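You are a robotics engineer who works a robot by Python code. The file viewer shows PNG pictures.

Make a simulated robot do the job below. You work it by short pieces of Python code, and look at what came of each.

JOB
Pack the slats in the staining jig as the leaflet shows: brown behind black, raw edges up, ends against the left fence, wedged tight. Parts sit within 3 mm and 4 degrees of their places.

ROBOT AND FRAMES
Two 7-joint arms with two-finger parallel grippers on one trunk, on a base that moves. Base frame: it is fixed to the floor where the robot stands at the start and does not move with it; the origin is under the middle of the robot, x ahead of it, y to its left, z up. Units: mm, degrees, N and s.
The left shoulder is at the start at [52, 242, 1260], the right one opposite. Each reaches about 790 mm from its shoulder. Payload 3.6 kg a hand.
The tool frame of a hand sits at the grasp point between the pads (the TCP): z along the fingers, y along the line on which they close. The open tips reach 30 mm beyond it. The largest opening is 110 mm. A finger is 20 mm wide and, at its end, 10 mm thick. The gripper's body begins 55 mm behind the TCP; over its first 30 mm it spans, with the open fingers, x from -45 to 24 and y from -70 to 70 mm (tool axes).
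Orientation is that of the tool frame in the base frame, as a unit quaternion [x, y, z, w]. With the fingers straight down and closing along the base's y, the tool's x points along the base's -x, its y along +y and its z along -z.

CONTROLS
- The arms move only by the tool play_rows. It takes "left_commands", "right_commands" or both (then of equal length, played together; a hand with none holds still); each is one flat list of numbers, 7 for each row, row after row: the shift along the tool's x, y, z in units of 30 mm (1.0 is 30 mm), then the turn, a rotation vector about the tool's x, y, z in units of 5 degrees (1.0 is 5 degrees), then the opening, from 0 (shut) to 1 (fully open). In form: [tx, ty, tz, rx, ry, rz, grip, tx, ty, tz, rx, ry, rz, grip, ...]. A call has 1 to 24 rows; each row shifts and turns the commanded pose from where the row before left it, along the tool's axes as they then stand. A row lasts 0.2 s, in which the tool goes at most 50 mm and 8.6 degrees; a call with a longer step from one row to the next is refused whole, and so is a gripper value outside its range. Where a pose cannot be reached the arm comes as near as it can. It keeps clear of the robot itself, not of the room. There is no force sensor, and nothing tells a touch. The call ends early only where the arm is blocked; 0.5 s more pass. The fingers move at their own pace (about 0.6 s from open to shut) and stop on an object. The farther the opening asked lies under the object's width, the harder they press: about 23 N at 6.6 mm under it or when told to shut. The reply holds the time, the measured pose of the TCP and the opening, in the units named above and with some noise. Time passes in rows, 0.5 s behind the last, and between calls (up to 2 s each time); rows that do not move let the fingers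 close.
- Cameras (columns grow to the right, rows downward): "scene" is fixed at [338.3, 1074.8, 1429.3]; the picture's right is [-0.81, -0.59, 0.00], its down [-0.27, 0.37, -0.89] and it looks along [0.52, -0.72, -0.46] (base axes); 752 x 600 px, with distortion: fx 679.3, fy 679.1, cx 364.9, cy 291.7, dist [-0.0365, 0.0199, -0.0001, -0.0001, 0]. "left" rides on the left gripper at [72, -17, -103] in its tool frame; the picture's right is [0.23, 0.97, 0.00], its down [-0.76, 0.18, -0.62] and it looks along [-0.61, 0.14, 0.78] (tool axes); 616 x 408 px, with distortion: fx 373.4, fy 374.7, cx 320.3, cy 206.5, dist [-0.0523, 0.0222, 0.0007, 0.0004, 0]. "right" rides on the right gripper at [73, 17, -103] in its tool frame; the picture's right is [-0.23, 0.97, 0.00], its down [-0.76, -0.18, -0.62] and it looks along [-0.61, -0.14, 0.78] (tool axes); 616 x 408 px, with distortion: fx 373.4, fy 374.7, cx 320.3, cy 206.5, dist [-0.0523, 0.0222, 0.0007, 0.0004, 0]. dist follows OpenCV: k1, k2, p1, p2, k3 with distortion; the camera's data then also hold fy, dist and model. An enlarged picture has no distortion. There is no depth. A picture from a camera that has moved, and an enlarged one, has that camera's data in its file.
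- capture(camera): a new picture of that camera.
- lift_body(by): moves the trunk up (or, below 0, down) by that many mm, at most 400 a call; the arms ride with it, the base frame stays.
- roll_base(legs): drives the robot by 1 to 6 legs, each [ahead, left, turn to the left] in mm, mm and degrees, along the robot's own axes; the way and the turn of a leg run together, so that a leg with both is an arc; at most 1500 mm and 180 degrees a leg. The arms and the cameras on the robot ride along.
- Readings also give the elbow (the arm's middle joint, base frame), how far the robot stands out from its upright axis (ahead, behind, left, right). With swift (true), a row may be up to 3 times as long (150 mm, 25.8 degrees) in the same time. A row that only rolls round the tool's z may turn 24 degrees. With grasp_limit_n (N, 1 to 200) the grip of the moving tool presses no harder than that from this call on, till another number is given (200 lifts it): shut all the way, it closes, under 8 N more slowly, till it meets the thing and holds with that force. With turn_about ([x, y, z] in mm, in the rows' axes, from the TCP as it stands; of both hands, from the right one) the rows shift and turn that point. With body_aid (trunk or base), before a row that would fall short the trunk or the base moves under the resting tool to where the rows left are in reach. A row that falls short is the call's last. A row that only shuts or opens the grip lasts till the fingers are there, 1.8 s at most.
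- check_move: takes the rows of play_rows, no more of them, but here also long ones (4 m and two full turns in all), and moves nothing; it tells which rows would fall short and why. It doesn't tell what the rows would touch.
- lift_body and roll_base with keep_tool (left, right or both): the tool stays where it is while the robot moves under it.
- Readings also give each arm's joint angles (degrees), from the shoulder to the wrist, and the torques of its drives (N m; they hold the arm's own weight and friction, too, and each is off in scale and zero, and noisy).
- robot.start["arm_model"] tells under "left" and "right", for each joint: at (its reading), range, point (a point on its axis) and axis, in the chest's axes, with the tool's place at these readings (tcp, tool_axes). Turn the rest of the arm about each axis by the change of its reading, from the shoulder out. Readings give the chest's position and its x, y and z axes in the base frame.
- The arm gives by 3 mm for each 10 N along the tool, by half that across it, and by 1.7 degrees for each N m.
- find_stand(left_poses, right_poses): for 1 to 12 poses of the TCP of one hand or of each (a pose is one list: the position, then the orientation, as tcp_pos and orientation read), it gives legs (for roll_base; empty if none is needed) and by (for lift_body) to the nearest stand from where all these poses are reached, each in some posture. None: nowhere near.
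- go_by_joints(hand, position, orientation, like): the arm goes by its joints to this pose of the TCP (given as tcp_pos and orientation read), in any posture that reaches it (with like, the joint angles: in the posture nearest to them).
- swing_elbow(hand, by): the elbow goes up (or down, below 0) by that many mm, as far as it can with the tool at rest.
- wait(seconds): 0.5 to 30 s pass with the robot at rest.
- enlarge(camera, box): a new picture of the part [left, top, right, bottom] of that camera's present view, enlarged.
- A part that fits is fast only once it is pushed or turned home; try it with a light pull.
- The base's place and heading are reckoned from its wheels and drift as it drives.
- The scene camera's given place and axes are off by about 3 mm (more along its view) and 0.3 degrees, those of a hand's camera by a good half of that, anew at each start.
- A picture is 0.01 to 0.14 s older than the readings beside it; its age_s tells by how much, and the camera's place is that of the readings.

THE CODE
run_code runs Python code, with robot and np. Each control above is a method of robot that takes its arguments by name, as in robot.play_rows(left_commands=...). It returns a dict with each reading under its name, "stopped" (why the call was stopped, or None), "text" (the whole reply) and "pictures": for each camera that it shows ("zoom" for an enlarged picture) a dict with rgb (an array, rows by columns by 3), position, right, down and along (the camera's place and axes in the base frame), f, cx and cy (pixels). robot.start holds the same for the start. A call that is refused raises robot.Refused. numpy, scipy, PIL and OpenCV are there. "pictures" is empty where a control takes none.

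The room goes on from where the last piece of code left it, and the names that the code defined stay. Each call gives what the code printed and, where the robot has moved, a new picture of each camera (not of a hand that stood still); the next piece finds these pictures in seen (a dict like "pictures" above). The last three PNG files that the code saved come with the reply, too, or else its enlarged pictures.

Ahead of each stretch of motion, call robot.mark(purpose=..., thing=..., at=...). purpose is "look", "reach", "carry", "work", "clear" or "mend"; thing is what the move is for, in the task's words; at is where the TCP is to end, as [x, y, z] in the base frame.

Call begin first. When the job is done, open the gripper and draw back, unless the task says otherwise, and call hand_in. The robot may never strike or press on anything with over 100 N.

Request:
begin()

```text
The code runs in /workdir/runs/start0.
t: 0.0
left_tcp_pos: [383.1, 149.6, 1096.9]
left_orientation: [-0.059, 0.998, 0.0, 0.0]
left_finger_gap: 110.0
left_joint angles: [93.9, 41.6, -83.3, 121.8, 131.9, -117.5, 126.5]
left_joint torques: [12.59, 1.33, 6.66, 0.06, 0.15, -0.11, 0.02]
left_elbow: [305.7, 428.1, 1258.0]
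right_tcp_pos: [446.6, -116.9, 1167.5]
right_orientation: [-0.058, 0.998, 0.0, 0.001]
right_finger_gap: 109.9
right_joint angles: [113.2, 31.2, -95.3, 101.6, 141.9, -110.9, 99.1]
right_joint torques: [14.51, -0.33, 7.01, -1.01, 0.03, 0.02, -0.02]
right_elbow: [322.6, -379.1, 1345.3]
trunk travel left (down, up): [-375.0, 388.0]
robot x, y, heading: [2.3, 3.0, 0.1]
stands out: [501.0, 290.0, 491.0, 442.0]
chest position: [32.6, -0.2, 1260.6]
chest axes: [[0.996, 0.0, -0.0892], [0.0, 1.0, 0.0], [0.0892, 0.0, 0.996]]
at 0 s; pictures: scene, right, left
```

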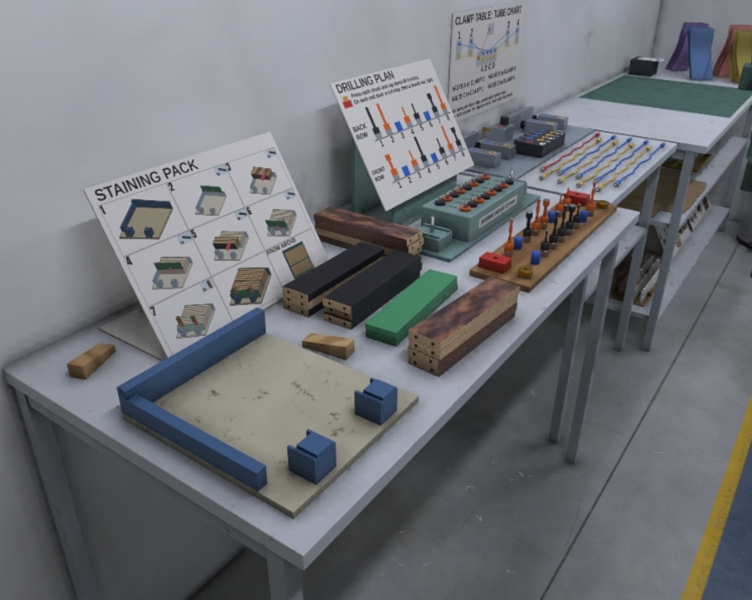

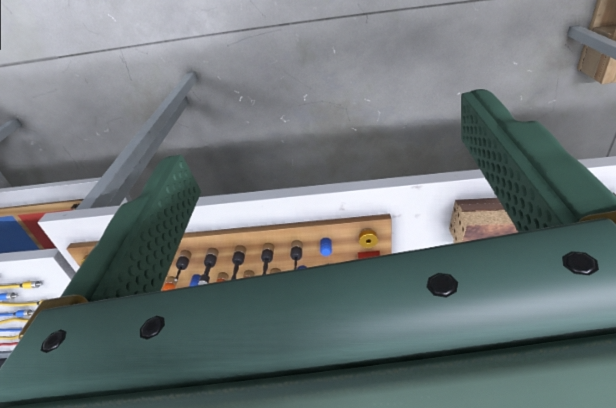

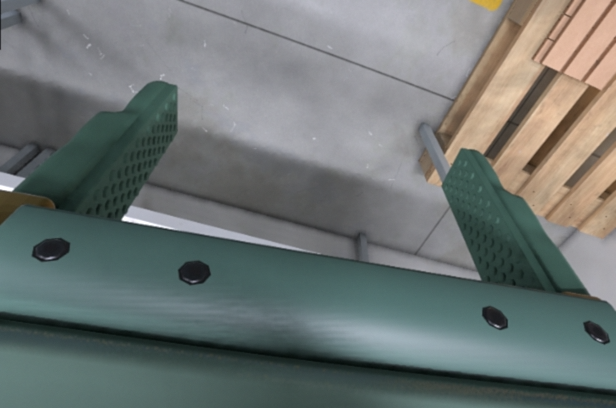

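```python
import json
from PIL import Image
print(robot.start.keys())
for k,v in robot.start.items():
    if k not in('pictures','text'): print(k, v)
for c,p in robot.start['pictures'].items():
    print(c,{k:v for k,v in p.items() if k!='rgb'})
r=robot.enlarge(camera='scene',box=[75,125,335,365])
print(r.keys())
print({k:v for k,v in r['pictures']['zoom'].items() if k!='rgb'}, r['pictures']['zoom']['rgb'].shape)
```

```text
dict_keys(['stopped', 'text', 't', 'left_tcp_pos', 'left_orientation', 'left_finger_gap', 'left_joint angles', 'left_joint torques', 'left_elbow', 'right_tcp_pos', 'right_orientation', 'right_finger_gap', 'right_joint angles', 'right_joint torques', 'right_elbow', 'trunk travel left (down, up)', 'robot x, y, heading', 'stands out', 'chest position', 'chest axes', 'pictures', 'arm_model'])
stopped None
t 0.0
left_tcp_pos [383.1, 149.6, 1096.9]
left_orientation [-0.059, 0.998, 0.0, 0.0]
left_finger_gap 110.0
left_joint angles [93.9, 41.6, -83.3, 121.8, 131.9, -117.5, 126.5]
left_joint torques [12.59, 1.33, 6.66, 0.06, 0.15, -0.11, 0.02]
left_elbow [305.7, 428.1, 1258.0]
right_tcp_pos [446.6, -116.9, 1167.5]
right_orientation [-0.058, 0.998, 0.0, 0.001]
right_finger_gap 109.9
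right_joint angles [113.2, 31.2, -95.3, 101.6, 141.9, -110.9, 99.1]
right_joint torques [14.51, -0.33, 7.01, -1.01, 0.03, 0.02, -0.02]
right_elbow [322.6, -379.1, 1345.3]
trunk travel left (down, up) [-375.0, 388.0]
robot x, y, heading [2.3, 3.0, 0.1]
stands out [501.0, 290.0, 491.0, 442.0]
chest position [32.6, -0.2, 1260.6]
chest axes [[0.996, 0.0, -0.0892], [0.0, 1.0, 0.0], [0.0892, 0.0, 0.996]]
arm_model {'left': {'at': [93.87, 41.58, -83.28, 121.76, 131.87, -117.52, 126.46], 'range': [[-66.0, 170.0], [-23.0, 147.0], [-147.0, 147.0], [2.0, 144.0], [-164.0, 164.0], [-164.0, 164.0], [-172.0, 172.0]], 'point': [[19.3, 173.6, 0.2], [19.3, 241.7, 0.2], [89.2, 303.8, 5.0], [271.1, 427.1, 20.8], [314.3, 341.7, 34.7], [345.5, 149.6, 56.4], [350.4, 149.6, 1.6]], 'axis': [[0.0, -1.0, 0.0], [-0.0679, 0.0, 0.9977], [-0.7463, -0.6636, -0.0508], [0.145, -0.0876, -0.9856], [-0.1594, 0.981, -0.1106], [-0.7932, 0.4296, 0.4315], [-0.0888, -0.0003, 0.9961]], 'slides': [False, False, False, False, False, False, False], 'tcp': [362.4, 149.6, -132.9], 'tool_axes': [[-0.9892, -0.1168, -0.0882], [-0.1163, 0.9932, -0.0101], [0.0888, 0.0003, -0.9961]]}, 'right': {'at': [113.17, 31.22, -95.31, 101.6, 141.89, -110.93, 99.1], 'range': [[-66.0, 170.0], [-23.0, 147.0], [-147.0, 147.0], [2.0, 144.0], [-164.0, 164.0], [-164.0, 164.0], [-172.0, 172.0]], 'point': [[19.3, -173.7, 0.2], [19.3, -241.7, 0.2], [92.9, -290.3, 31.7], [279.5, -378.6, 108.8], [336.5, -302.0, 123.5], [403.5, -118.2, 133.0], [408.5, -118.2, 78.2]], 'axis': [[0.0, -1.0, 0.0], [0.3939, 0.0, -0.9191], [0.786, -0.5184, 0.3369], [-0.3482, 0.0791, 0.9341], [0.3423, 0.9384, 0.0482], [0.8748, 0.2356, -0.4233], [0.09, -0.0006, -0.9959]], 'slides': [False, False, False, False, False, False, False], 'tcp': [420.6, -118.3, -56.3], 'tool_axes':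 [[-0.9891, -0.1169, -0.0893], [-0.1164, 0.9931, -0.0111], [0.09, -0.0006, -0.9959]]}}
scene {'position': array([ 338.3, 1074.8, 1429.3]), 'right': array([-0.8084, -0.5886,  0.    ]), 'down': array([-0.2722,  0.3739, -0.8866]), 'along': array([ 0.5219, -0.7168, -0.4625]), 'f': 679.3, 'cx': 364.9, 'cy': 291.7, 'fy': 679.1, 'dist': array([-0.0365,  0.0199, -0.0001, -0.0001,  0.    ]), 'model': 'radial', 'age_s': 0.107}
right {'position': array([ 372.9, -110. , 1270.7]), 'right': array([ 0.1128,  0.9936, -0.0021]), 'down': array([ 0.7768, -0.0869,  0.6237]), 'along': array([ 0.6195, -0.072 , -0.7817]), 'f': 373.4, 'cx': 320.3, 'cy': 206.5, 'fy': 374.7, 'dist': array([-0.0523,  0.0222,  0.0007,  0.0004,  0.    ]), 'model': 'radial', 'age_s': 0.097}
left {'position': array([ 311.9,  123.4, 1200.1]), 'right': array([-3.403e-01,  9.404e-01,  9.000e-04]), 'down': array([0.7353, 0.2655, 0.6236]), 'along': array([ 0.5862,  0.2128, -0.7817]), 'f': 373.4, 'cx': 320.3, 'cy': 206.5, 'fy': 374.7, 'dist': array([-0.0523,  0.0222,  0.0007,  0.0004,  0.    ]), 'model': 'radial', 'age_s': 0.095}
dict_keys(['stopped', 'text', '2.48 times; it has an f, cx and cy of its own', 'pictures'])
{'position': array([ 338.3, 1074.8, 1429.3]), 'right': array([-0.8084, -0.5886,  0.    ]), 'down': array([-0.2722,  0.3739, -0.8866]), 'along': array([ 0.5219, -0.7168, -0.4625]), 'f': 1682.8, 'cx': 774.8, 'cy': 416.1, 'age_s': 0.107} (599, 752, 3)
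at 0 s; pictures: 002_zoom.png
```

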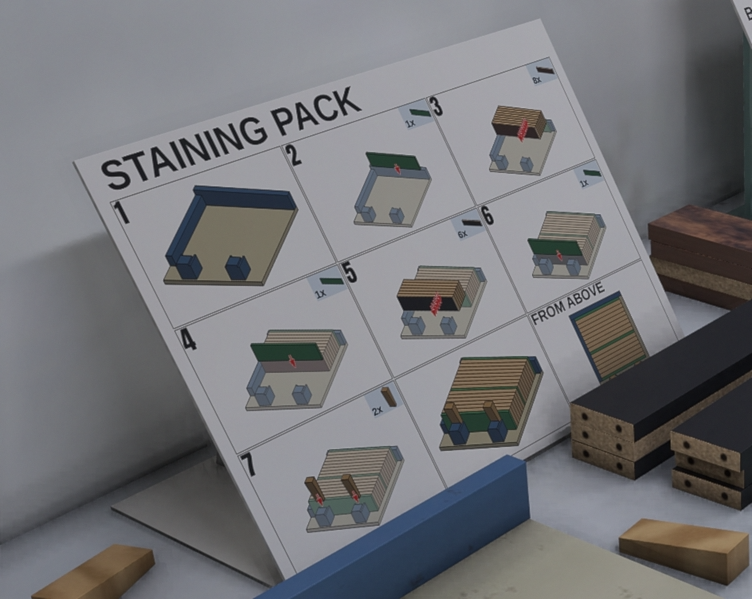

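```python
def zoom(cam,box,name=None):
    r=robot.enlarge(camera=cam,box=list(box))
    z=r['pictures']['zoom']
    if name: Image.fromarray(z['rgb']).save(name)
    return z
z1=zoom('scene',[165,140,290,240])
z2=zoom('scene',[140,200,265,300])
z3=zoom('scene',[205,200,330,300])
```

```text
at 0 s; pictures: 003_zoom.png, 004_zoom.png, 005_zoom.png
```

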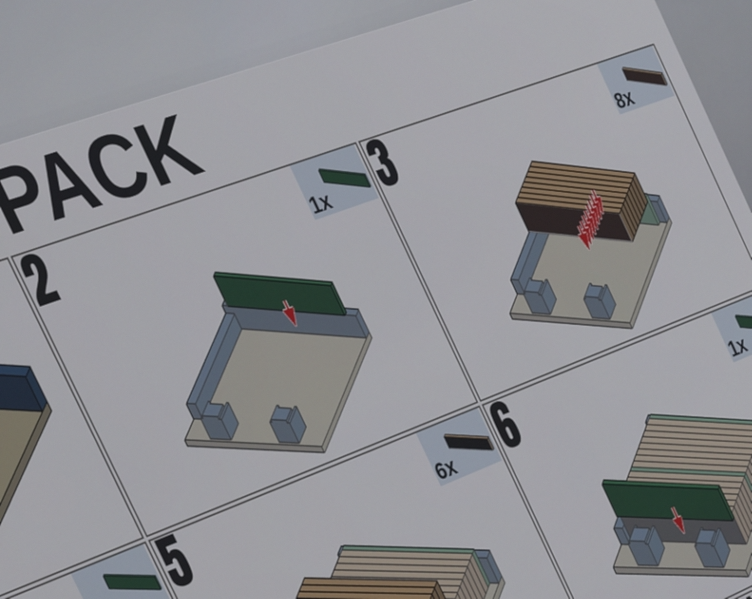

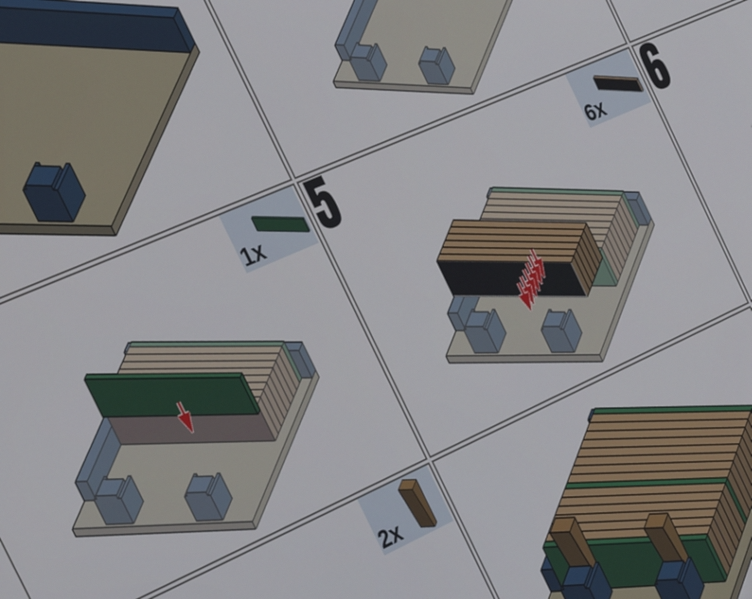

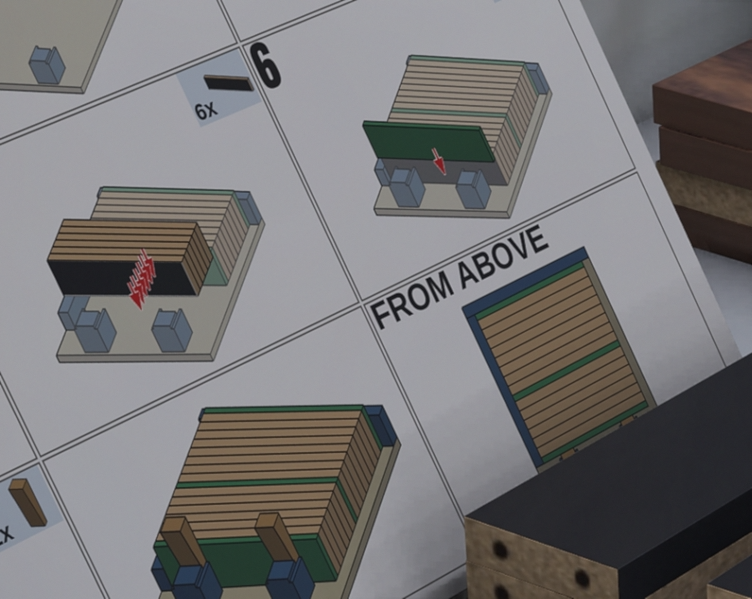

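```python
z4=zoom('scene',[270,190,450,340])
z5=zoom('scene',[355,255,535,390])
z6=zoom('scene',[260,360,430,520])
```

```text
at 0 s; pictures: 006_zoom.png, 007_zoom.png, 008_zoom.png
```

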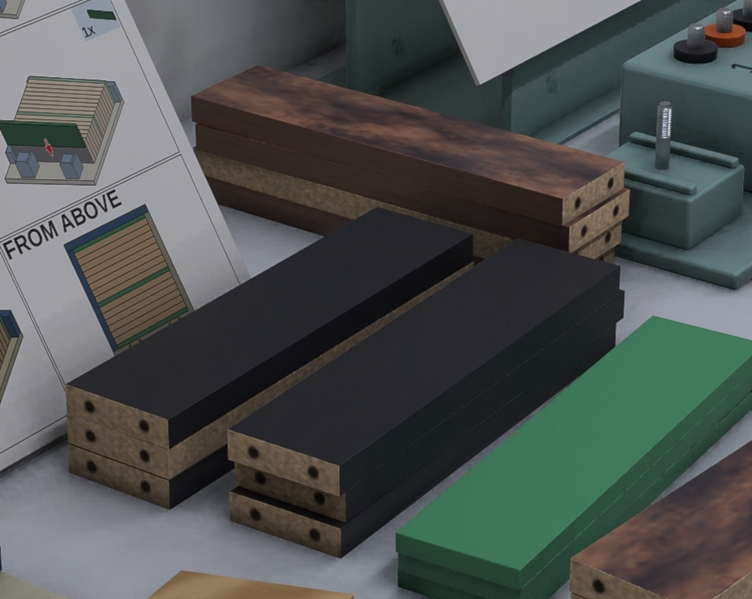

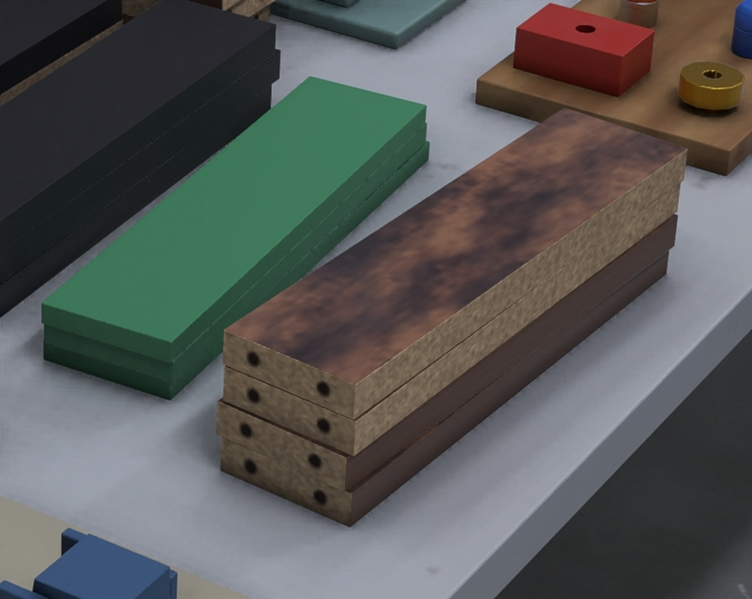

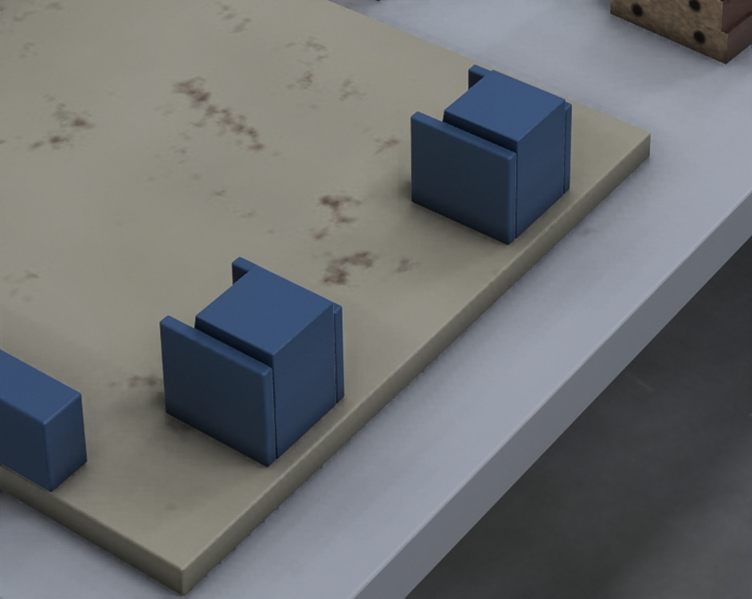

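```python
z7=zoom('scene',[100,295,290,445])
z8=zoom('scene',[55,325,135,395])
z9=zoom('scene',[285,315,375,375])
```

```text
at 0 s; pictures: 009_zoom.png, 010_zoom.png, 011_zoom.png
```

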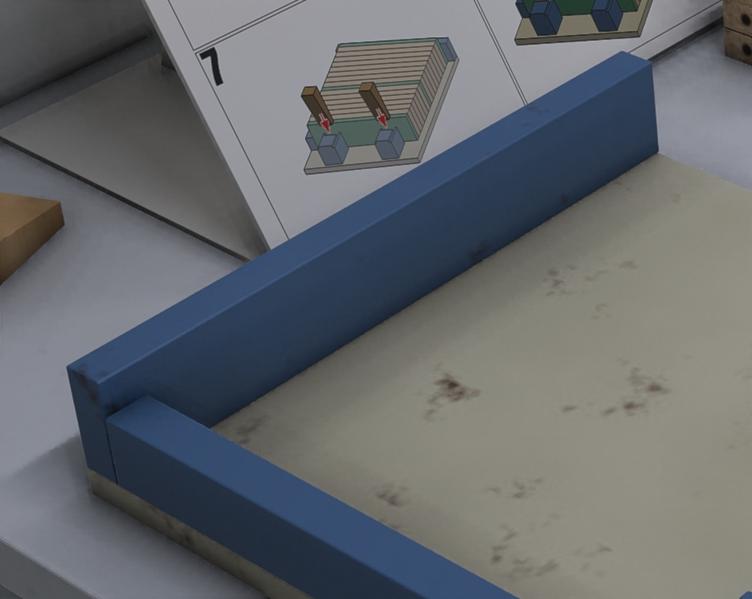

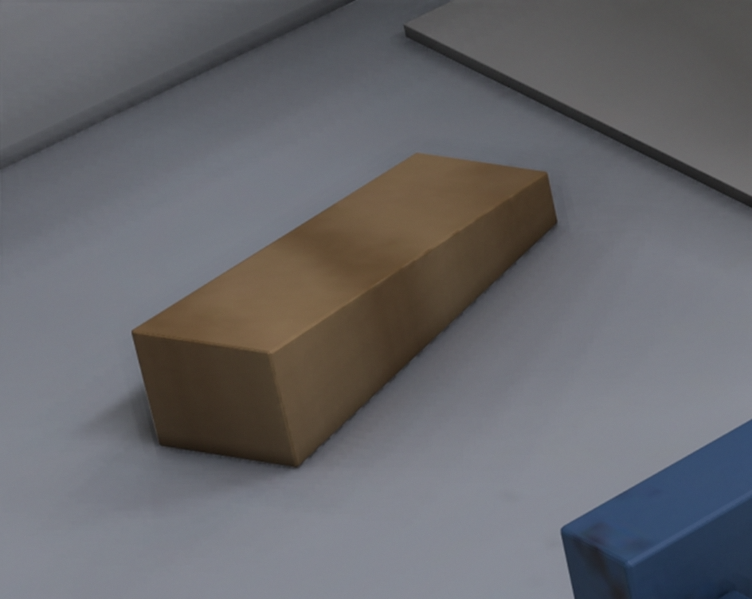

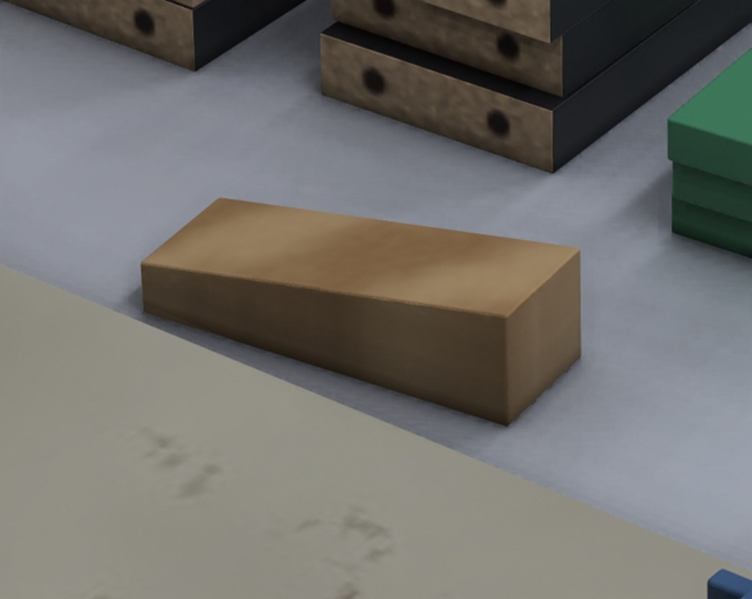

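```python
z10=zoom('scene',[150,260,275,345])
z11=zoom('scene',[300,190,440,290])
z12=zoom('scene',[100,370,320,530])
```

```text
at 0 s; pictures: 012_zoom.png, 013_zoom.png, 014_zoom.png
```

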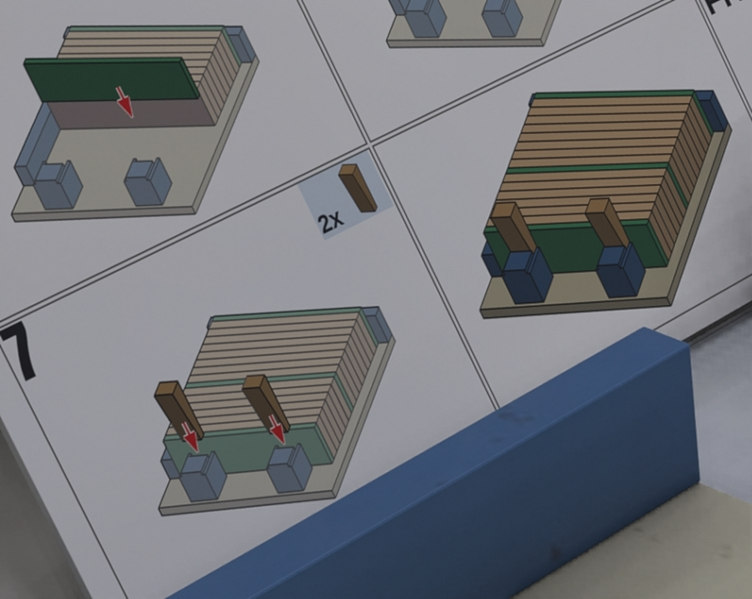

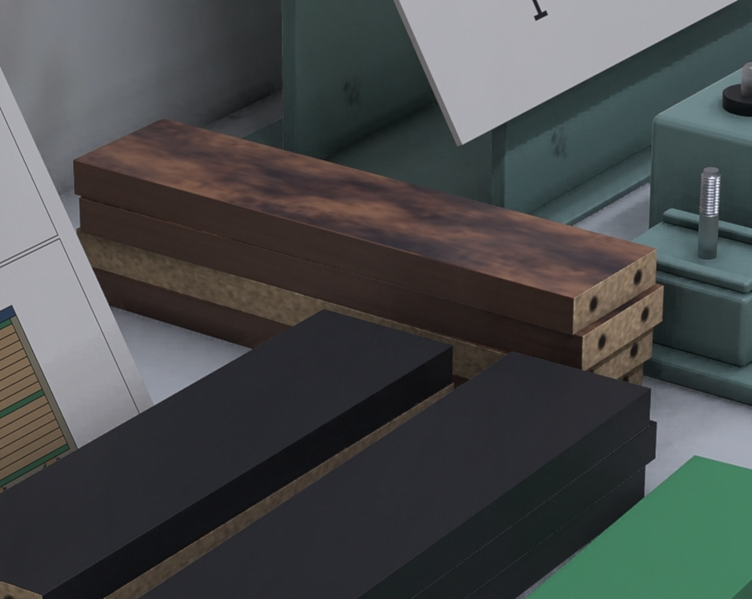

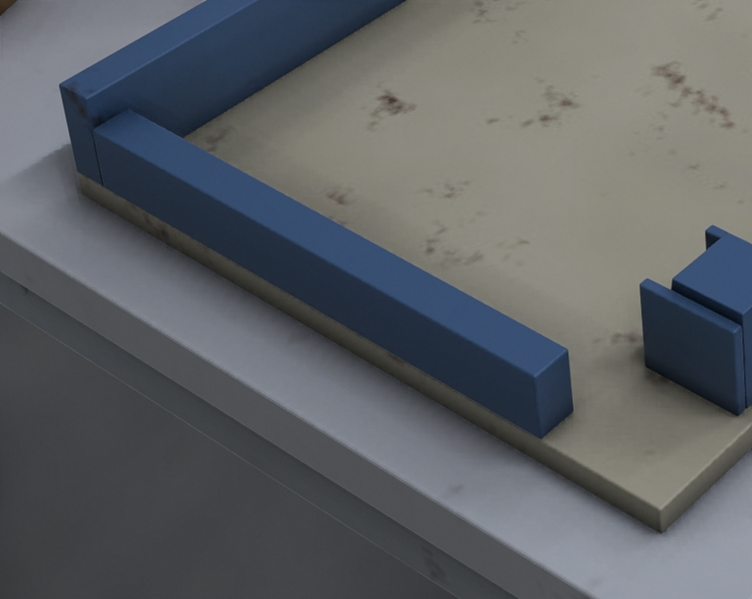

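```python
import cv2
from scipy.spatial.transform import Rotation as Rot
def ray(p,u,v):
    if 'dist' in p and p.get('dist') is not None:
        K=np.array([[p['f'],0,p['cx']],[0,p.get('fy',p['f']),p['cy']],[0,0,1]])
        x,y=cv2.undistortPoints(np.array([[[u,v]]],float),K,np.array(p['dist']))[0,0]
    else:
        x=(u-p['cx'])/p['f']; y=(v-p['cy'])/p.get('fy',p['f'])
    d=np.array(p['along'])+x*np.array(p['right'])+y*np.array(p['down'])
    return np.array(p['position'],float), d/np.linalg.norm(d)
def atz(p,u,v,z):
    o,d=ray(p,u,v); return o+d*(z-o[2])/d[2]
def proj(p,X):
    X=np.atleast_2d(np.array(X,float))-np.array(p['position'])
    c=np.stack([X@p['right'],X@p['down'],X@p['along']],1)
    x=c[:,0]/c[:,2]; y=c[:,1]/c[:,2]
    if p.get('dist') is not None:
        k1,k2,p1,p2,k3=p['dist']; r2=x*x+y*y; f=1+k1*r2+k2*r2*r2+k3*r2**3
        x,y=x*f+2*p1*x*y+p2*(r2+2*x*x), y*f+p1*(r2+2*y*y)+2*p2*x*y
    return np.stack([p['f']*x+p['cx'],p.get('fy',p['f'])*y+p['cy']],1)
def tri(*obs):
    A=np.zeros((3,3));b=np.zeros(3);rs=[]
    for p,u,v in obs:
        o,d=ray(p,u,v);M=np.eye(3)-np.outer(d,d);A+=M;b+=M@o;rs.append((o,M))
    X=np.linalg.solve(A,b)
    return X,[float(np.linalg.norm(M@(X-o))) for o,M in rs]
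np.set_printoptions(precision=1,suppress=True,linewidth=160)
zr1=zoom('right',[420,165,540,255])
zr2=zoom('right',[300,195,420,275])
zs1=zoom('scene',[465,225,565,305])
```

```text
at 0 s; pictures: 015_zoom.png, 016_zoom.png, 017_zoom.png
```

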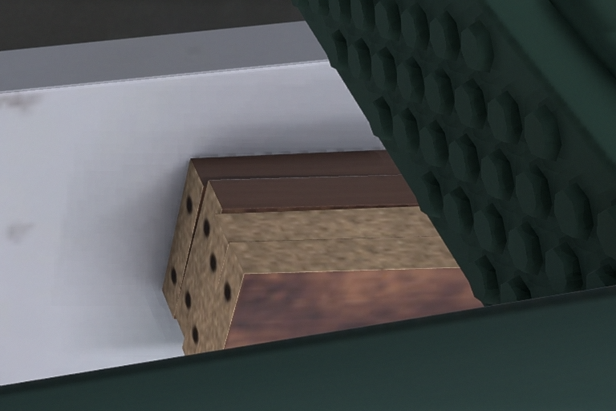

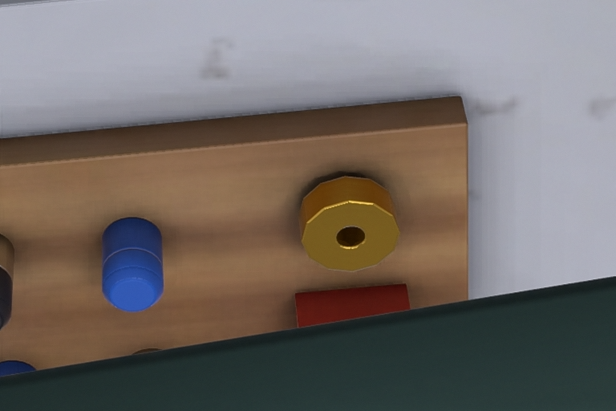

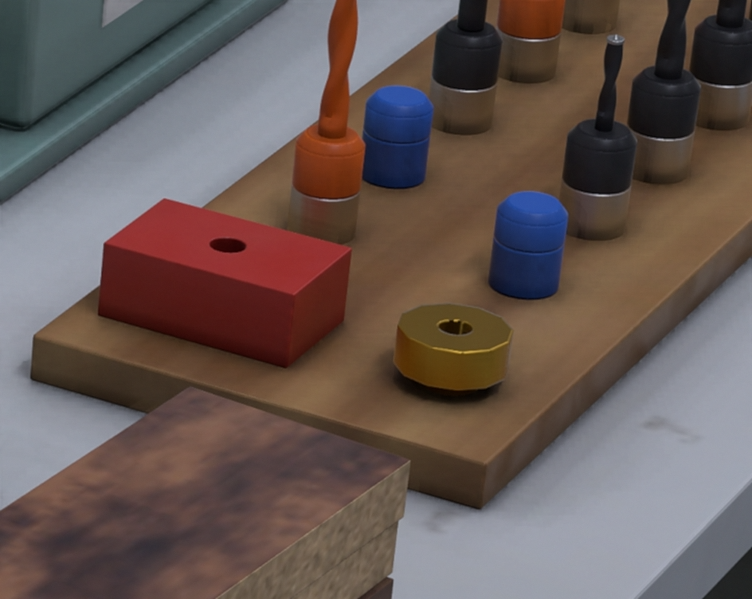

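```python
print(tri((zr2,350,237),(zs1,455,326)))
print(tri((zr2,467,123),(zs1,485,466)))
print(tri((zr2,461,97),(zs1,481,509)))
print(tri((zr1,244,274),(zs1,410,461)))
print(tri((zr1,244,274),(z5,686,150)))
print(tri((zr1,191,159),(z5,667,274)))
```

```text
(array([787.6, -82.2, 851.2]), [3.867432974774096, 3.8674329747742133])
(array([760.2, -44.4, 834.1]), [3.721120902845647, 3.7211209028455734])
(array([759.9, -44.5, 821.9]), [3.5709981951840972, 3.570998195183842])
(array([741.4,  54.2, 882.1]), [3.5713698789718276, 3.5713698789720687])
(array([741.7,  54.4, 881.7]), [3.5633205937633337, 3.56332059376345])
(array([743.2,  55.1, 821.4]), [3.556523603935465, 3.5565236039352643])
at 0 s; pictures: none, as the robot has not moved
```

```python
T=821
def height(p,base,top,z0):
    B=atz(p,*base,z0); o,d=ray(p,*top)
    # closest point of ray to vertical line through B
    s=((B-o)[:2]@d[:2])/(d[:2]@d[:2]); P=o+s*d
    return B,P[2]-z0,np.linalg.norm((P-B)[:2])
def show(n,p,pts,z):
    P=np.array([atz(p,u,v,z) for u,v in pts]); print(n,P[:,:2].round(1).tolist(),'z',z,'len',[round(float(np.linalg.norm(P[i]-P[(i+1)%len(P)])),1) for i in range(len(P))]); return P
print('brownA h',height(z5,(352,526),(355,385),T))
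print('green h',height(z5,(172,399),(171,344),T))
print('black1 h',height(z4,(170,508),(169,419),T))
print('black2 h',height(z4,(341,558),(340,465),T))
bA=show('brownA',z5,[(224,329),(355,385),(686,150),(567,109)],T+60)
gr=show('green',z5,[(41,303),(171,344),(426,104),(310,77)],T+27)
k1=show('black1',z4,[(66,386),(169,419),(473,234),(379,207)],T+45)
k2=show('black2',z4,[(228,430),(340,465),(620,266),(517,239)],T+45)
bB=show('brownB',z11,[(74,160),(574,298),(656,248),(164,119)],T+60)
print('jig base',height(z6,(185,594),(183,571),T),height(z6,(650,156),(650,134),T))
print('back fence',height(z7,(659,153),(651,62),T+10), height(z12,(80,174),(60,84),T+10))
print('left fence',height(z12,(541,438),(535,377),T+10),height(z12,(573,411),(568,349),T+10))
print('post',height(z6,(270,465),(268,372),T+10),height(z6,(166,411),(161,320),T+10),height(z6,(510,244),(511,156),T+10))
print('w1',height(z9,(508,425),(507,317),T),height(z9,(143,312),(141,264),T),height(z9,(581,356),(580,249),T))
print('w2',height(z8,(299,466),(272,353),T),height(z8,(557,222),(547,172),T),height(z8,(160,444),(133,333),T))
```

```text
brownA h (array([761.2, 296.1, 821. ]), np.float64(61.86350127811613), np.float64(2.039525242345369))
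green h (array([865.2, 261.7, 821. ]), np.float64(25.764469813153937), np.float64(0.9481815092123433))
black1 h (array([1048.5,  272.8,  821. ]), np.float64(45.517524660633285), np.float64(1.3046508019786893))
black2 h (array([959.2, 262.5, 821. ]), np.float64(46.52200547841801), np.float64(0.002806404216596123))
brownA [[824.8, 289.0], [764.4, 294.5], [746.7, 48.4], [805.5, 42.5]] z 881 len [60.7, 246.8, 59.1, 247.2]
green [[925.7, 268.2], [864.8, 263.9], [889.0, 14.2], [947.7, 21.1]] z 848 len [61.0, 250.8, 59.1, 248.0]
black1 [[1107.1, 274.2], [1048.2, 271.2], [1054.0, 24.3], [1113.5, 24.6]] z 866 len [59.0, 247.0, 59.6, 249.6]
black2 [[1020.3, 263.8], [960.9, 260.3], [972.3, 13.5], [1032.3, 16.3]] z 866 len [59.5, 247.0, 60.0, 247.8]
brownB [[1270.8, -11.5], [1023.0, -11.6], [1024.0, -72.6], [1270.9, -71.7]] z 881 len [247.8, 60.9, 246.9, 60.2]
jig base (array([750.7, 651.1, 821. ]), np.float64(9.925187044391123), np.float64(0.14711548757600895)) (array([753.4, 370. , 821. ]), np.float64(10.681959612888818), np.float64(0.38939986575687274))
back fence (array([1059.4,  370.2,  831. ]), np.float64(45.265407252743785), np.float64(0.36931767754516437)) (array([1071.6,  653.2,  831. ]), np.float64(45.98134821356939), np.float64(0.5323476593618574))
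left fence (array([808.7, 650.4, 831. ]), np.float64(28.759662984987244), np.float64(0.020830367565498116)) (array([808.8, 633.7, 831. ]), np.float64(29.408583941207553), np.float64(0.16408982351144788))
post (array([758.5, 599.1, 831. ]), np.float64(39.85047512022868), np.float64(0.6672612526386692)) (array([803.6, 600.1, 831. ]), np.float64(39.57339619230686), np.float64(0.3936868423721097)) (array([759.9, 458.1, 831. ]), np.float64(40.28959598617098), np.float64(0.0750637935513439))
w1 (array([908.5, 344.3, 821. ]), np.float64(24.745545712999274), np.float64(0.12957413570469037)) (array([992.8, 354.9, 821. ]), np.float64(11.300109463648141), np.float64(0.08335083701554218)) (array([911.8, 316.1, 821. ]), np.float64(24.846154031341143), np.float64(0.020962726711337174))
w2 (array([1201.8,  627.5,  821. ]), np.float64(24.769177217171546), np.float64(0.1419175471537466)) (array([1234. ,  548.8,  821. ]), np.float64(11.498703182612871), np.float64(0.011775490247514989)) (array([1228.6,  638.4,  821. ]), np.float64(24.380195033124778), np.float64(0.016422185507978002))
at 0 s; pictures: none, as the robot has not moved
```

```python
S=robot.start['pictures']['scene']
print('table corners',[atz(S,u,v,T) for u,v in [(303,556),(3,369),(639,213)]])
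print('leaflet bottom',atz(z7,271,250,T), atz(z11,150,410,T), 'foot',atz(z7,0,135,T))
print('machine',atz(z5,395,47,T),atz(z5,273,15,T))
Image.fromarray(zoom('scene',[300,40,520,280])['rgb']).save('a.png')
Image.fromarray(zoom('scene',[290,415,350,475])['rgb']).save('b.png')
Image.fromarray(zoom('scene',[165,295,225,345])['rgb']).save('c.png')
def quat(R): return Rot.from_matrix(R).as_quat().tolist()
def frame(z,y):
    z=np.array(z,float);z/=np.linalg.norm(z);y=np.array(y,float);y-=z*(y@z);y/=np.linalg.norm(y)
    return np.stack([np.cross(y,z),y,z],1)
dn=[0,0,-1]
Lp=[[1040,508,900]+quat(frame(dn,[1,0,0])),[820,508,900]+quat(frame(dn,[1,0,0]))]
Rp=[[1090,-42,860]+quat(frame(dn,[0,1,0])),[1080,100,860]+quat(frame(dn,[1,0,0])),[790,120,860]+quat(frame(dn,[1,0,0]))]
print(robot.find_stand(left_poses=Lp,right_poses=Rp))
```

```text
table corners [array([706.1, 686.6, 821. ]), array([1335.6,  689.6,  821. ]), array([ 720.2, -617.7,  821. ])]
leaflet bottom [1147.7  510.5  821. ] [1172.4   62.7  821. ] foot [1320.3  520.3  821. ]
machine [959.5 -83.3 821. ] [1030.3  -80.3  821. ]
{'stopped': None, 'text': 'legs: [[600.0, 300.0, 0.0]]\nby: 0.0', 'legs': [[600.0, 300.0, 0.0]], 'by': 0.0, 'pictures': {}}
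at 0 s; pictures: scene, a.png, b.png, c.png
```

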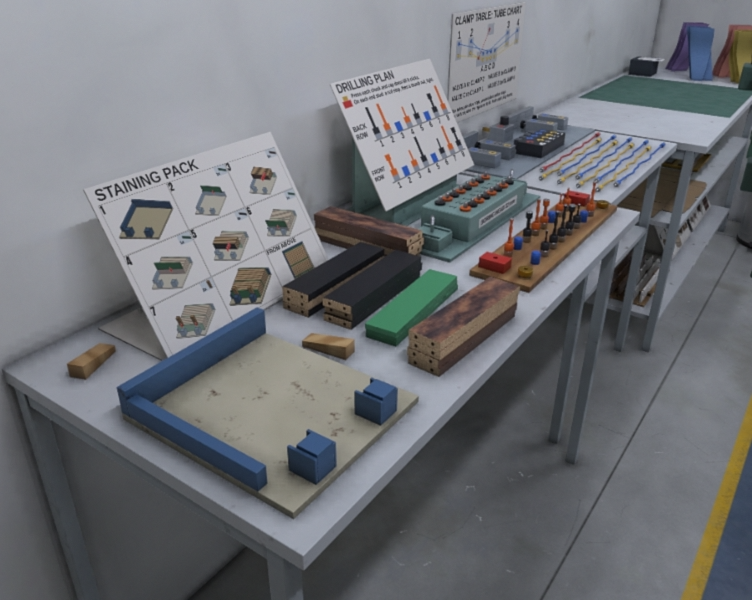

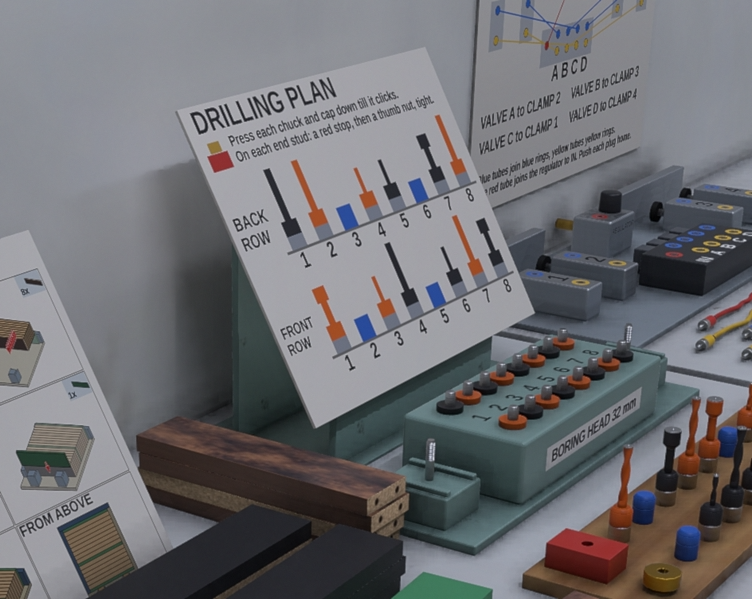

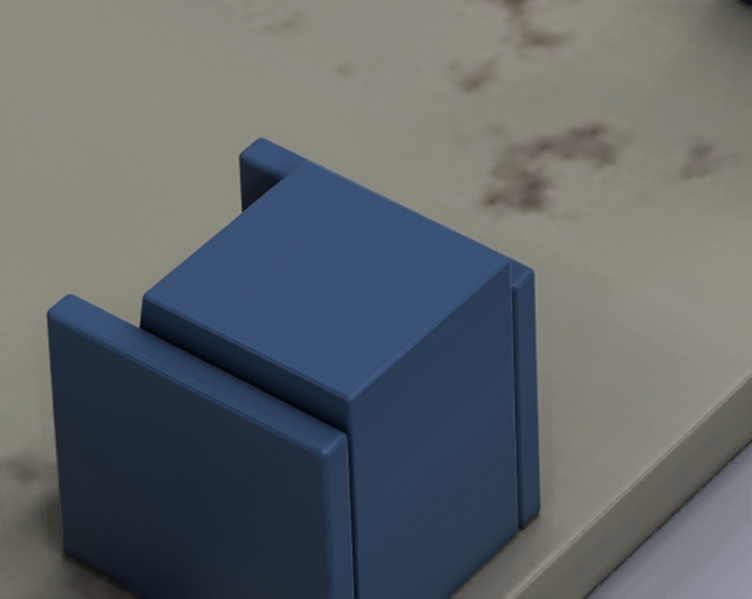

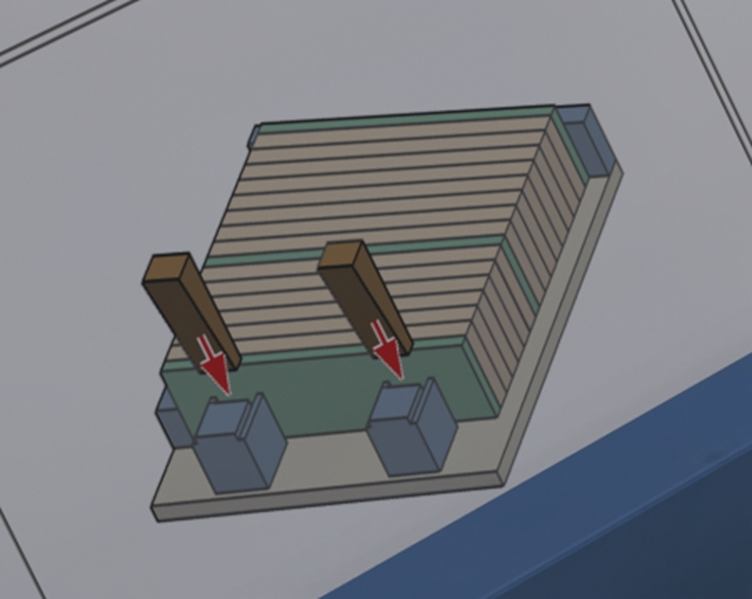

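```python
ST={k:v for k,v in robot.start.items() if k!='pictures'}
def pose(h,st=None):
    st=st or ST
    return np.array(st[h+'_tcp_pos'],float),Rot.from_quat(st[h+'_orientation']).as_matrix()
def rowto(p0,R0,p1,R1,g):
    return list(R0.T@(np.array(p1)-p0)/30)+list(np.degrees(Rot.from_matrix(R0.T@R1).as_rotvec())/5)+[g]
p0,R0=pose('left')
for x in [550,600,650,700,750,800,850,900]:
    r=robot.check_move(left_commands=rowto(p0,R0,[x,242,870],frame(dn,[0,1,0]),1))
    print(x,r['text'])
print(r)
```

```text
550 every row is in reach
600 every row is in reach
650 left hand would fall short: row 1 (row 1: the arm is stretched; short by 30.0 mm and 1.0 degrees; the last pose is in reach with the trunk moved by -150.0 mm; with body_aid the robot looks for a place from which the rows are in reach)
700 left hand would fall short: row 1 (row 1: the arm is stretched; short by 81.0 mm and 2.0 degrees; the last pose is in reach with the trunk moved by -250.0 mm; with body_aid the robot looks for a place from which the rows are in reach)
750 left hand would fall short: row 1 (row 1: the arm is stretched; short by 132.0 mm and 3.0 degrees; the last pose is in reach with the trunk moved by -300.0 mm; with body_aid the robot looks for a place from which the rows are in reach)
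800 left hand would fall short: row 1 (row 1: the arm is stretched; short by 181.0 mm and 2.0 degrees; no clear posture reaches the last pose from here; it does with the base 100.0 mm ahead and 0.0 to the left and the trunk moved by -300.0; with body_aid the robot looks for a place from which the rows are in reach)
850 left hand would fall short: row 1 (row 1: the arm is stretched; short by 230.0 mm and 2.0 degrees; no clear posture reaches the last pose from here; it does with the base 200.0 mm ahead and 0.0 to the left and the trunk moved by -150.0; with body_aid the robot looks for a place from which the rows are in reach)
900 left hand would fall short: row 1 (row 1: the arm is stretched; short by 279.0 mm and 3.0 degrees; no clear posture reaches the last pose from here; it does with the base 200.0 mm ahead and 0.0 to the left and the trunk moved by -300.0; with body_aid the robot looks for a place from which the rows are in reach)
{'stopped': None, 'text': 'left hand would fall short: row 1 (row 1: the arm is stretched; short by 279.0 mm and 3.0 degrees; no clear posture reaches the last pose from here; it does with the base 200.0 mm ahead and 0.0 to the left and the trunk moved by -300.0; with body_aid the robot looks for a place from which the rows are in reach)', 'left hand would fall short': 'row 1 (row 1: the arm is stretched; short by 279.0 mm and 3.0 degrees; no clear posture reaches the last pose from here; it does with the base 200.0 mm ahead and 0.0 to the left and the trunk moved by -300.0; with body_aid the robot looks for a place from which the rows are in reach)', 'pictures': {}}
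at 0 s; pictures: scene
```

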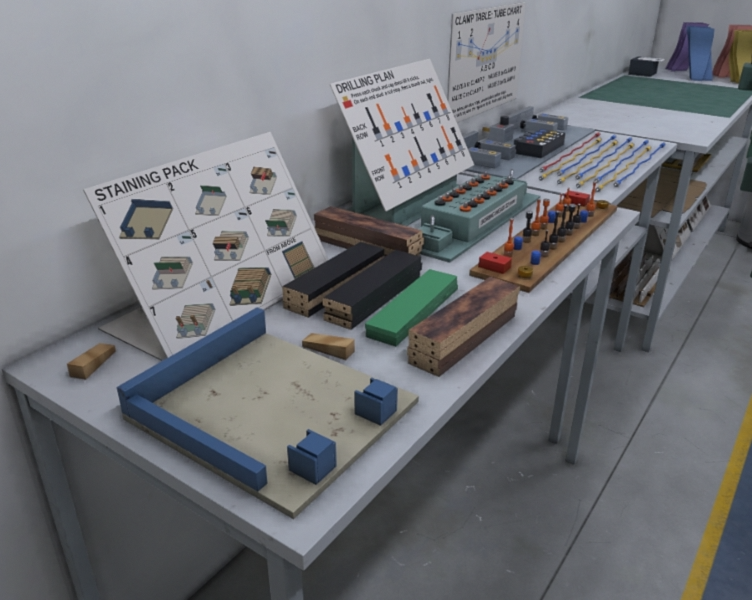

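```python
LOG=[]
def upd(r):
    global ST
    if 'left_tcp_pos' in r or 'right_tcp_pos' in r:
        ST={**ST,**{k:v for k,v in r.items() if k!='pictures'}}
    if r.get('stopped'): print('STOPPED',r['stopped'])
    return r
robot.mark(purpose='reach',thing='green board',at=[763,400,1097])
r=upd(robot.roll_base(legs=[[380,250,0]]))
print(r['text'])
```

```text
t: 5.0
left_tcp_pos: [757.9, 399.0, 1096.1]
left_orientation: [-0.06, 0.998, 0.0, -0.001]
left_finger_gap: 110.0
left_joint angles: [93.9, 41.6, -83.3, 121.6, 131.9, -117.5, 126.3]
left_joint torques: [12.8, 1.85, 7.11, -0.14, 0.18, -0.08, 0.01]
left_elbow: [678.0, 678.4, 1258.9]
right_tcp_pos: [823.3, 130.9, 1167.6]
right_orientation: [-0.059, 0.998, -0.001, 0.001]
right_finger_gap: 109.9
right_joint angles: [113.1, 31.2, -95.3, 101.5, 141.9, -111.0, 99.0]
right_joint torques: [14.57, -0.82, 6.86, -1.14, -0.01, 0.08, -0.01]
right_elbow: [698.8, -131.6, 1344.7]
trunk travel left (down, up): [-375.0, 388.0]
robot x, y, heading: [378.1, 248.1, 0.2]
stands out: [502.0, 305.0, 492.0, 441.0]
chest position: [408.9, 249.0, 1262.9]
chest axes: [[0.996, 0.0009, -0.0895], [-0.0009, 1.0, -0.0005], [0.0895, 0.0006, 0.996]]
at 5 s; pictures: scene, right, left
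```

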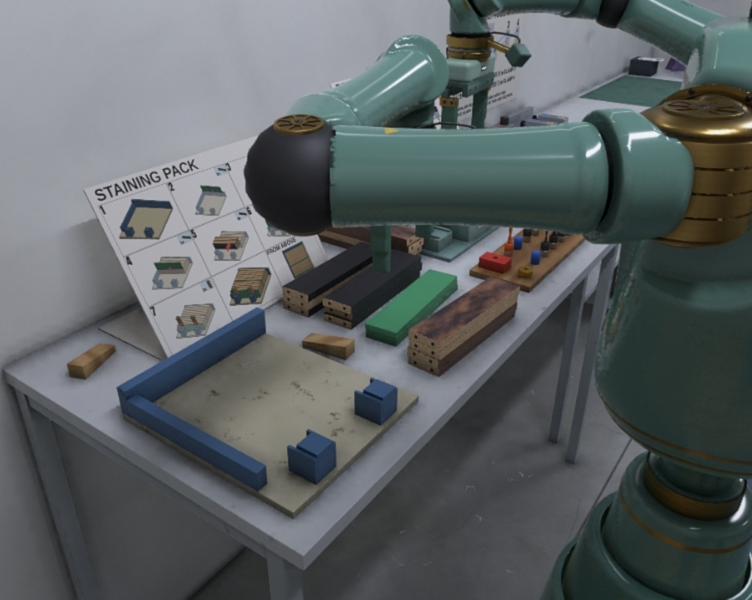

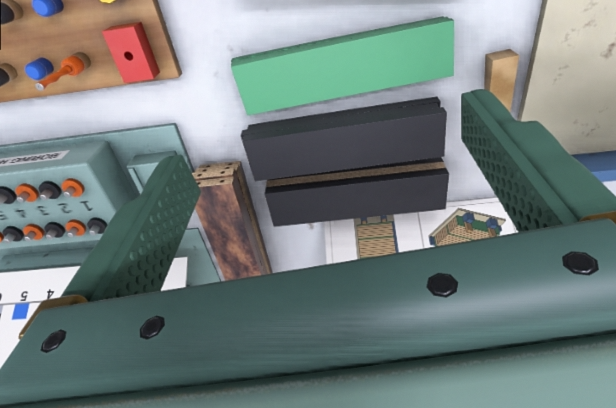

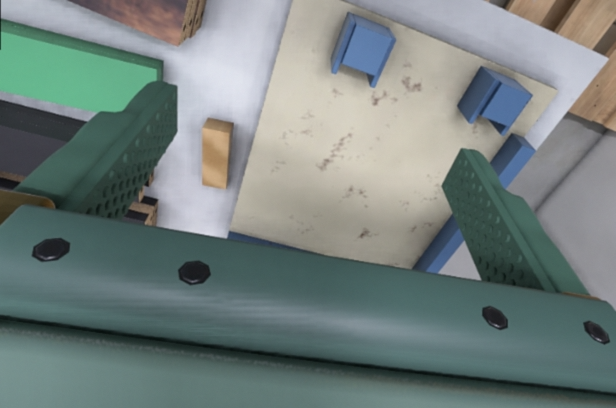

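```python
def aty(p,u,v,y):
    o,d=ray(p,u,v); return o+d*(y-o[1])/d[1]
def atx(p,u,v,x):
    o,d=ray(p,u,v); return o+d*(x-o[0])/d[0]
S1=seen['scene'];R1=seen['right'];L1=seen['left']
for uv in [(620,250),(602,310),(596,370),(615,430),(645,455),(618,495),(585,520),(560,560),(545,598)]:
    print(uv,aty(S1,*uv,250),aty(S1,*uv,330))
print({k:v for k,v in R1.items() if k!='rgb'})
ra=zoom('right',[215,5,475,180])
rb=zoom('right',[130,110,340,290])
la=zoom('left',[310,0,570,170])
```

```text
(620, 250) [ 538.6  250.  1079.7] [ 519.1  330.  1113.6]
(602, 310) [547.1 250.  989.8] [ 526.9  330.  1032.4]
(596, 370) [540.2 250.  896.3] [520.6 330.  948. ]
(615, 430) [498.5 250.  810.2] [483.  330.  870.3]
(645, 455) [452.  250.  787.7] [441.  330.  849.9]
(618, 495) [474.6 250.  699.5] [461.3 330.  770.3]
(585, 520) [513.2 250.  625.1] [496.2 330.  703.1]
(560, 560) [538.8 250.  518.2] [519.4 330.  606.6]
(545, 598) [551.2 250.  414.9] [530.6 330.  513.3]
{'position': array([ 749.5,  139.3, 1270. ]), 'right': array([ 0.1,  1. , -0. ]), 'down': array([ 0.8, -0.1,  0.6]), 'along': array([ 0.6, -0.1, -0.8]), 'f': 373.4, 'cx': 320.3, 'cy': 206.5, 'fy': 374.7, 'dist': array([-0.1,  0. ,  0. ,  0. ,  0. ]), 'model': 'radial', 'age_s': 0.115}
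at 5 s; pictures: 034_zoom.png, 035_zoom.png, 036_zoom.png
```

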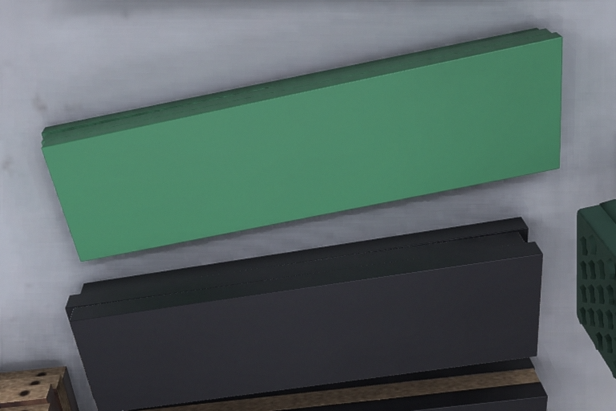

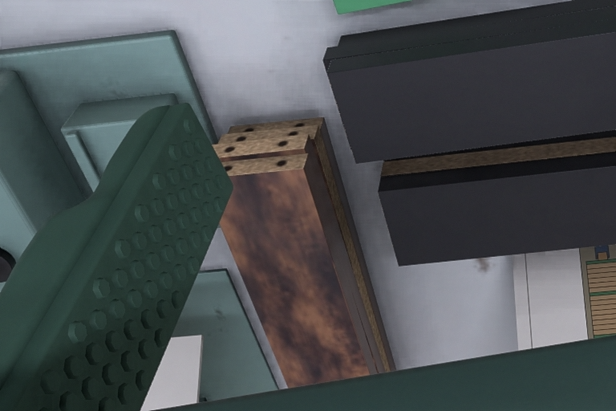

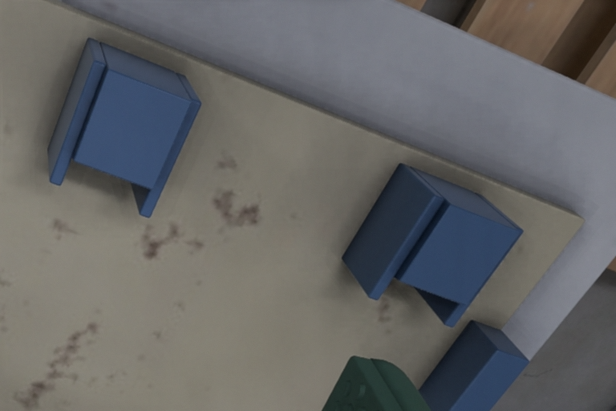

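```python
from scipy.optimize import least_squares
AM=robot.start['arm_model']
def fk_chest(h,q,full=False):
    m=AM[h];R=np.eye(3);t=np.zeros(3);pts=[]
    for i in range(7):
        a=np.array(m['axis'][i]);a=a/np.linalg.norm(a);c=np.array(m['point'][i])
        pts.append(R@c+t)
        Ri=Rot.from_rotvec(a*np.radians(q[i]-m['at'][i])).as_matrix()
        t=t+R@(c-Ri@c);R=R@Ri
    p=R@np.array(m['tcp'])+t; Rt=R@np.array(m['tool_axes']).T
    return (p,Rt,np.array(pts)) if full else (p,Rt)
def chest(st=None):
    st=st or ST
    return np.array(st['chest position'],float),Rot.from_matrix(np.array(st['chest axes']).T).as_matrix()
def fk(h,q,ch=None):
    c,C=ch or chest(); p,R,pts=fk_chest(h,q,True)
    return c+C@p,C@R,c+pts@C.T
for h in('left','right'):
    p,R,pts=fk(h,ST[h+'_joint angles']);p0,R0=pose(h)
    print(p,p0,np.degrees(Rot.from_matrix(R.T@R0).magnitude()),pts[3],ST[h+'_elbow'])
def ik(h,p,R,q0,ch=None,w=0.02):
    rg=np.array(AM[h]['range']);q0=np.clip(np.array(q0,float),rg[:,0]+3.1,rg[:,1]-3.1)
    def f(q):
        pp,RR,_=fk(h,q,ch)
        return np.r_[pp-p,np.degrees(Rot.from_matrix(R.T@RR).as_rotvec())*3,w*(q-q0)]
    s=least_squares(f,q0,bounds=(rg[:,0]+3,rg[:,1]-3))
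    return s.x,np.linalg.norm(s.fun[:3]),np.linalg.norm(s.fun[3:6])/3
def interp(p0,R0,p1,R1,n):
    rv=Rot.from_matrix(R0.T@R1).as_rotvec()
    return [(p0+(np.array(p1)-p0)*k/n,R0@Rot.from_rotvec(rv*k/n).as_matrix()) for k in range(1,n+1)]
def simpath(h,q,wps,ch,n=6):
    p,R,_=fk(h,q,ch)
    for name,p1,R1 in wps:
        worst=0
        for pp,RR in interp(p,R,np.array(p1,float),R1,n):
            q,e,er=ik(h,pp,RR,q,ch);worst=max(worst,e,er)
        p,R=np.array(p1,float),R1
        print(f'{name:10s}',q.round(0),'err %.1f'%worst,'elbow',fk(h,q,ch)[2][3].round(0))
    return q
c,C=chest();CH=(np.array([526,250,1160.]),C)
def Rz(a): return Rot.from_euler('z',a,degrees=True).as_matrix()
def Ry(a): return Rot.from_euler('y',a,degrees=True).as_matrix()
def Rx(a): return Rot.from_euler('x',a,degrees=True).as_matrix()
D0=frame(dn,[0,1,0])
for yaw in (90,-90):
    print('LEFT yaw',yaw)
    D=Rz(yaw)@D0
    simpath('left',ST['left_joint angles'],[('ho',[930,350,1030],D),('back',[1040,535,896],D),('push',[1000,510,890],Ry(-30)@D),('front',[820,535,896],D),('push',[780,510,890],Ry(-30)@D)],CH)
for yaw in (90,-90):
    print('RIGHT yaw',yaw)
    D=Rz(yaw)@D0
    simpath('right',ST['right_joint angles'],[('green',[905,130,870],D),('up',[905,130,980],D),('ho',[905,300,995],Ry(-90)@D),('black1',[1080,125,853],D),('brownA',[785,150,853],D)],CH)
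```

```text
[ 758.5  399.1 1098.1] [ 757.9  399.  1096.1] 0.10567543789902079 [ 680.3  676.4 1259.3] [678.0, 678.4, 1258.9]
[ 823.2  130.9 1168.9] [ 823.3  130.9 1167.6] 0.15613745516294977 [ 697.5 -129.2 1346.1] [698.8, -131.6, 1344.7]
LEFT yaw 90
ho         [ 138.   17. -134.  104.  149.  -69.  169.] err 0.0 elbow [ 782.  561. 1352.]
back       [ 115.   32. -140.   78.  137.  -68.  139.] err 0.0 elbow [ 811.  641. 1229.]
push       [  43.   47.  -43.  114.   70. -103.  169.] err 0.4 elbow [701. 706. 992.]
front      [ 127.   63. -144.  132.  107.  -71.  169.] err 11.0 elbow [ 690.  762. 1222.]
push       [  -0.   26.    1.  141.   90. -144.  169.] err 54.7 elbow [547. 629. 877.]
LEFT yaw -90
ho         [  84.   25.  -65.  104.  144. -146.   44.] err 0.0 elbow [ 835.  602. 1115.]
back       [  54.   26.  -28.   78.  104. -151.   -7.] err 0.0 elbow [779. 615. 990.]
push       [  29.   29.  -20.  114.   66. -120.  -21.] err 0.0 elbow [684. 636. 917.]
front      [  31.   59.  -32.  134.  119. -137.   18.] err 0.0 elbow [ 642.  751. 1012.]
push       [   4.   36.   -8.  141.   93. -142.    1.] err 51.5 elbow [570. 673. 904.]
RIGHT yaw 90
green      [  76.   34.  -85.  110.  108. -109.   21.] err 0.0 elbow [ 806. -142. 1071.]
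up         [  92.   35.  -84.  113.  128. -116.   27.] err 0.0 elbow [ 818. -145. 1148.]
ho         [ 109.  -20. -131.  115.   98. -161.  127.] err 0.9 elbow [ 827.  136. 1208.]
black1     [  90.   14. -105.   55.  121.  -87.  -23.] err 0.0 elbow [ 853.  -37. 1122.]
brownA     [  97.   27. -118.  131.   96.  -82.   40.] err 0.0 elbow [ 835. -112. 1155.]
RIGHT yaw -90
green      [ 122.   14. -144.  108.  126.  -47.  169.] err 3.6 elbow [ 831.  -50. 1274.]
up         [ 139.   16. -142.  113.  141.  -55.  168.] err 2.9 elbow [ 782.  -58. 1353.]
ho         [ 167.  -20. -144.  115.  129.  -11.  169.] err 72.5 elbow [ 657.  131. 1424.]
black1     [ 101.    7. -133.   55.  142.  -71.  147.] err 57.7 elbow [ 858.  -10. 1171.]
brownA     [ 122.   10. -144.  121.  128.  -39.  169.] err 18.8 elbow [ 833.  -28. 1279.]
at 5 s; pictures: none, as the robot has not moved
```

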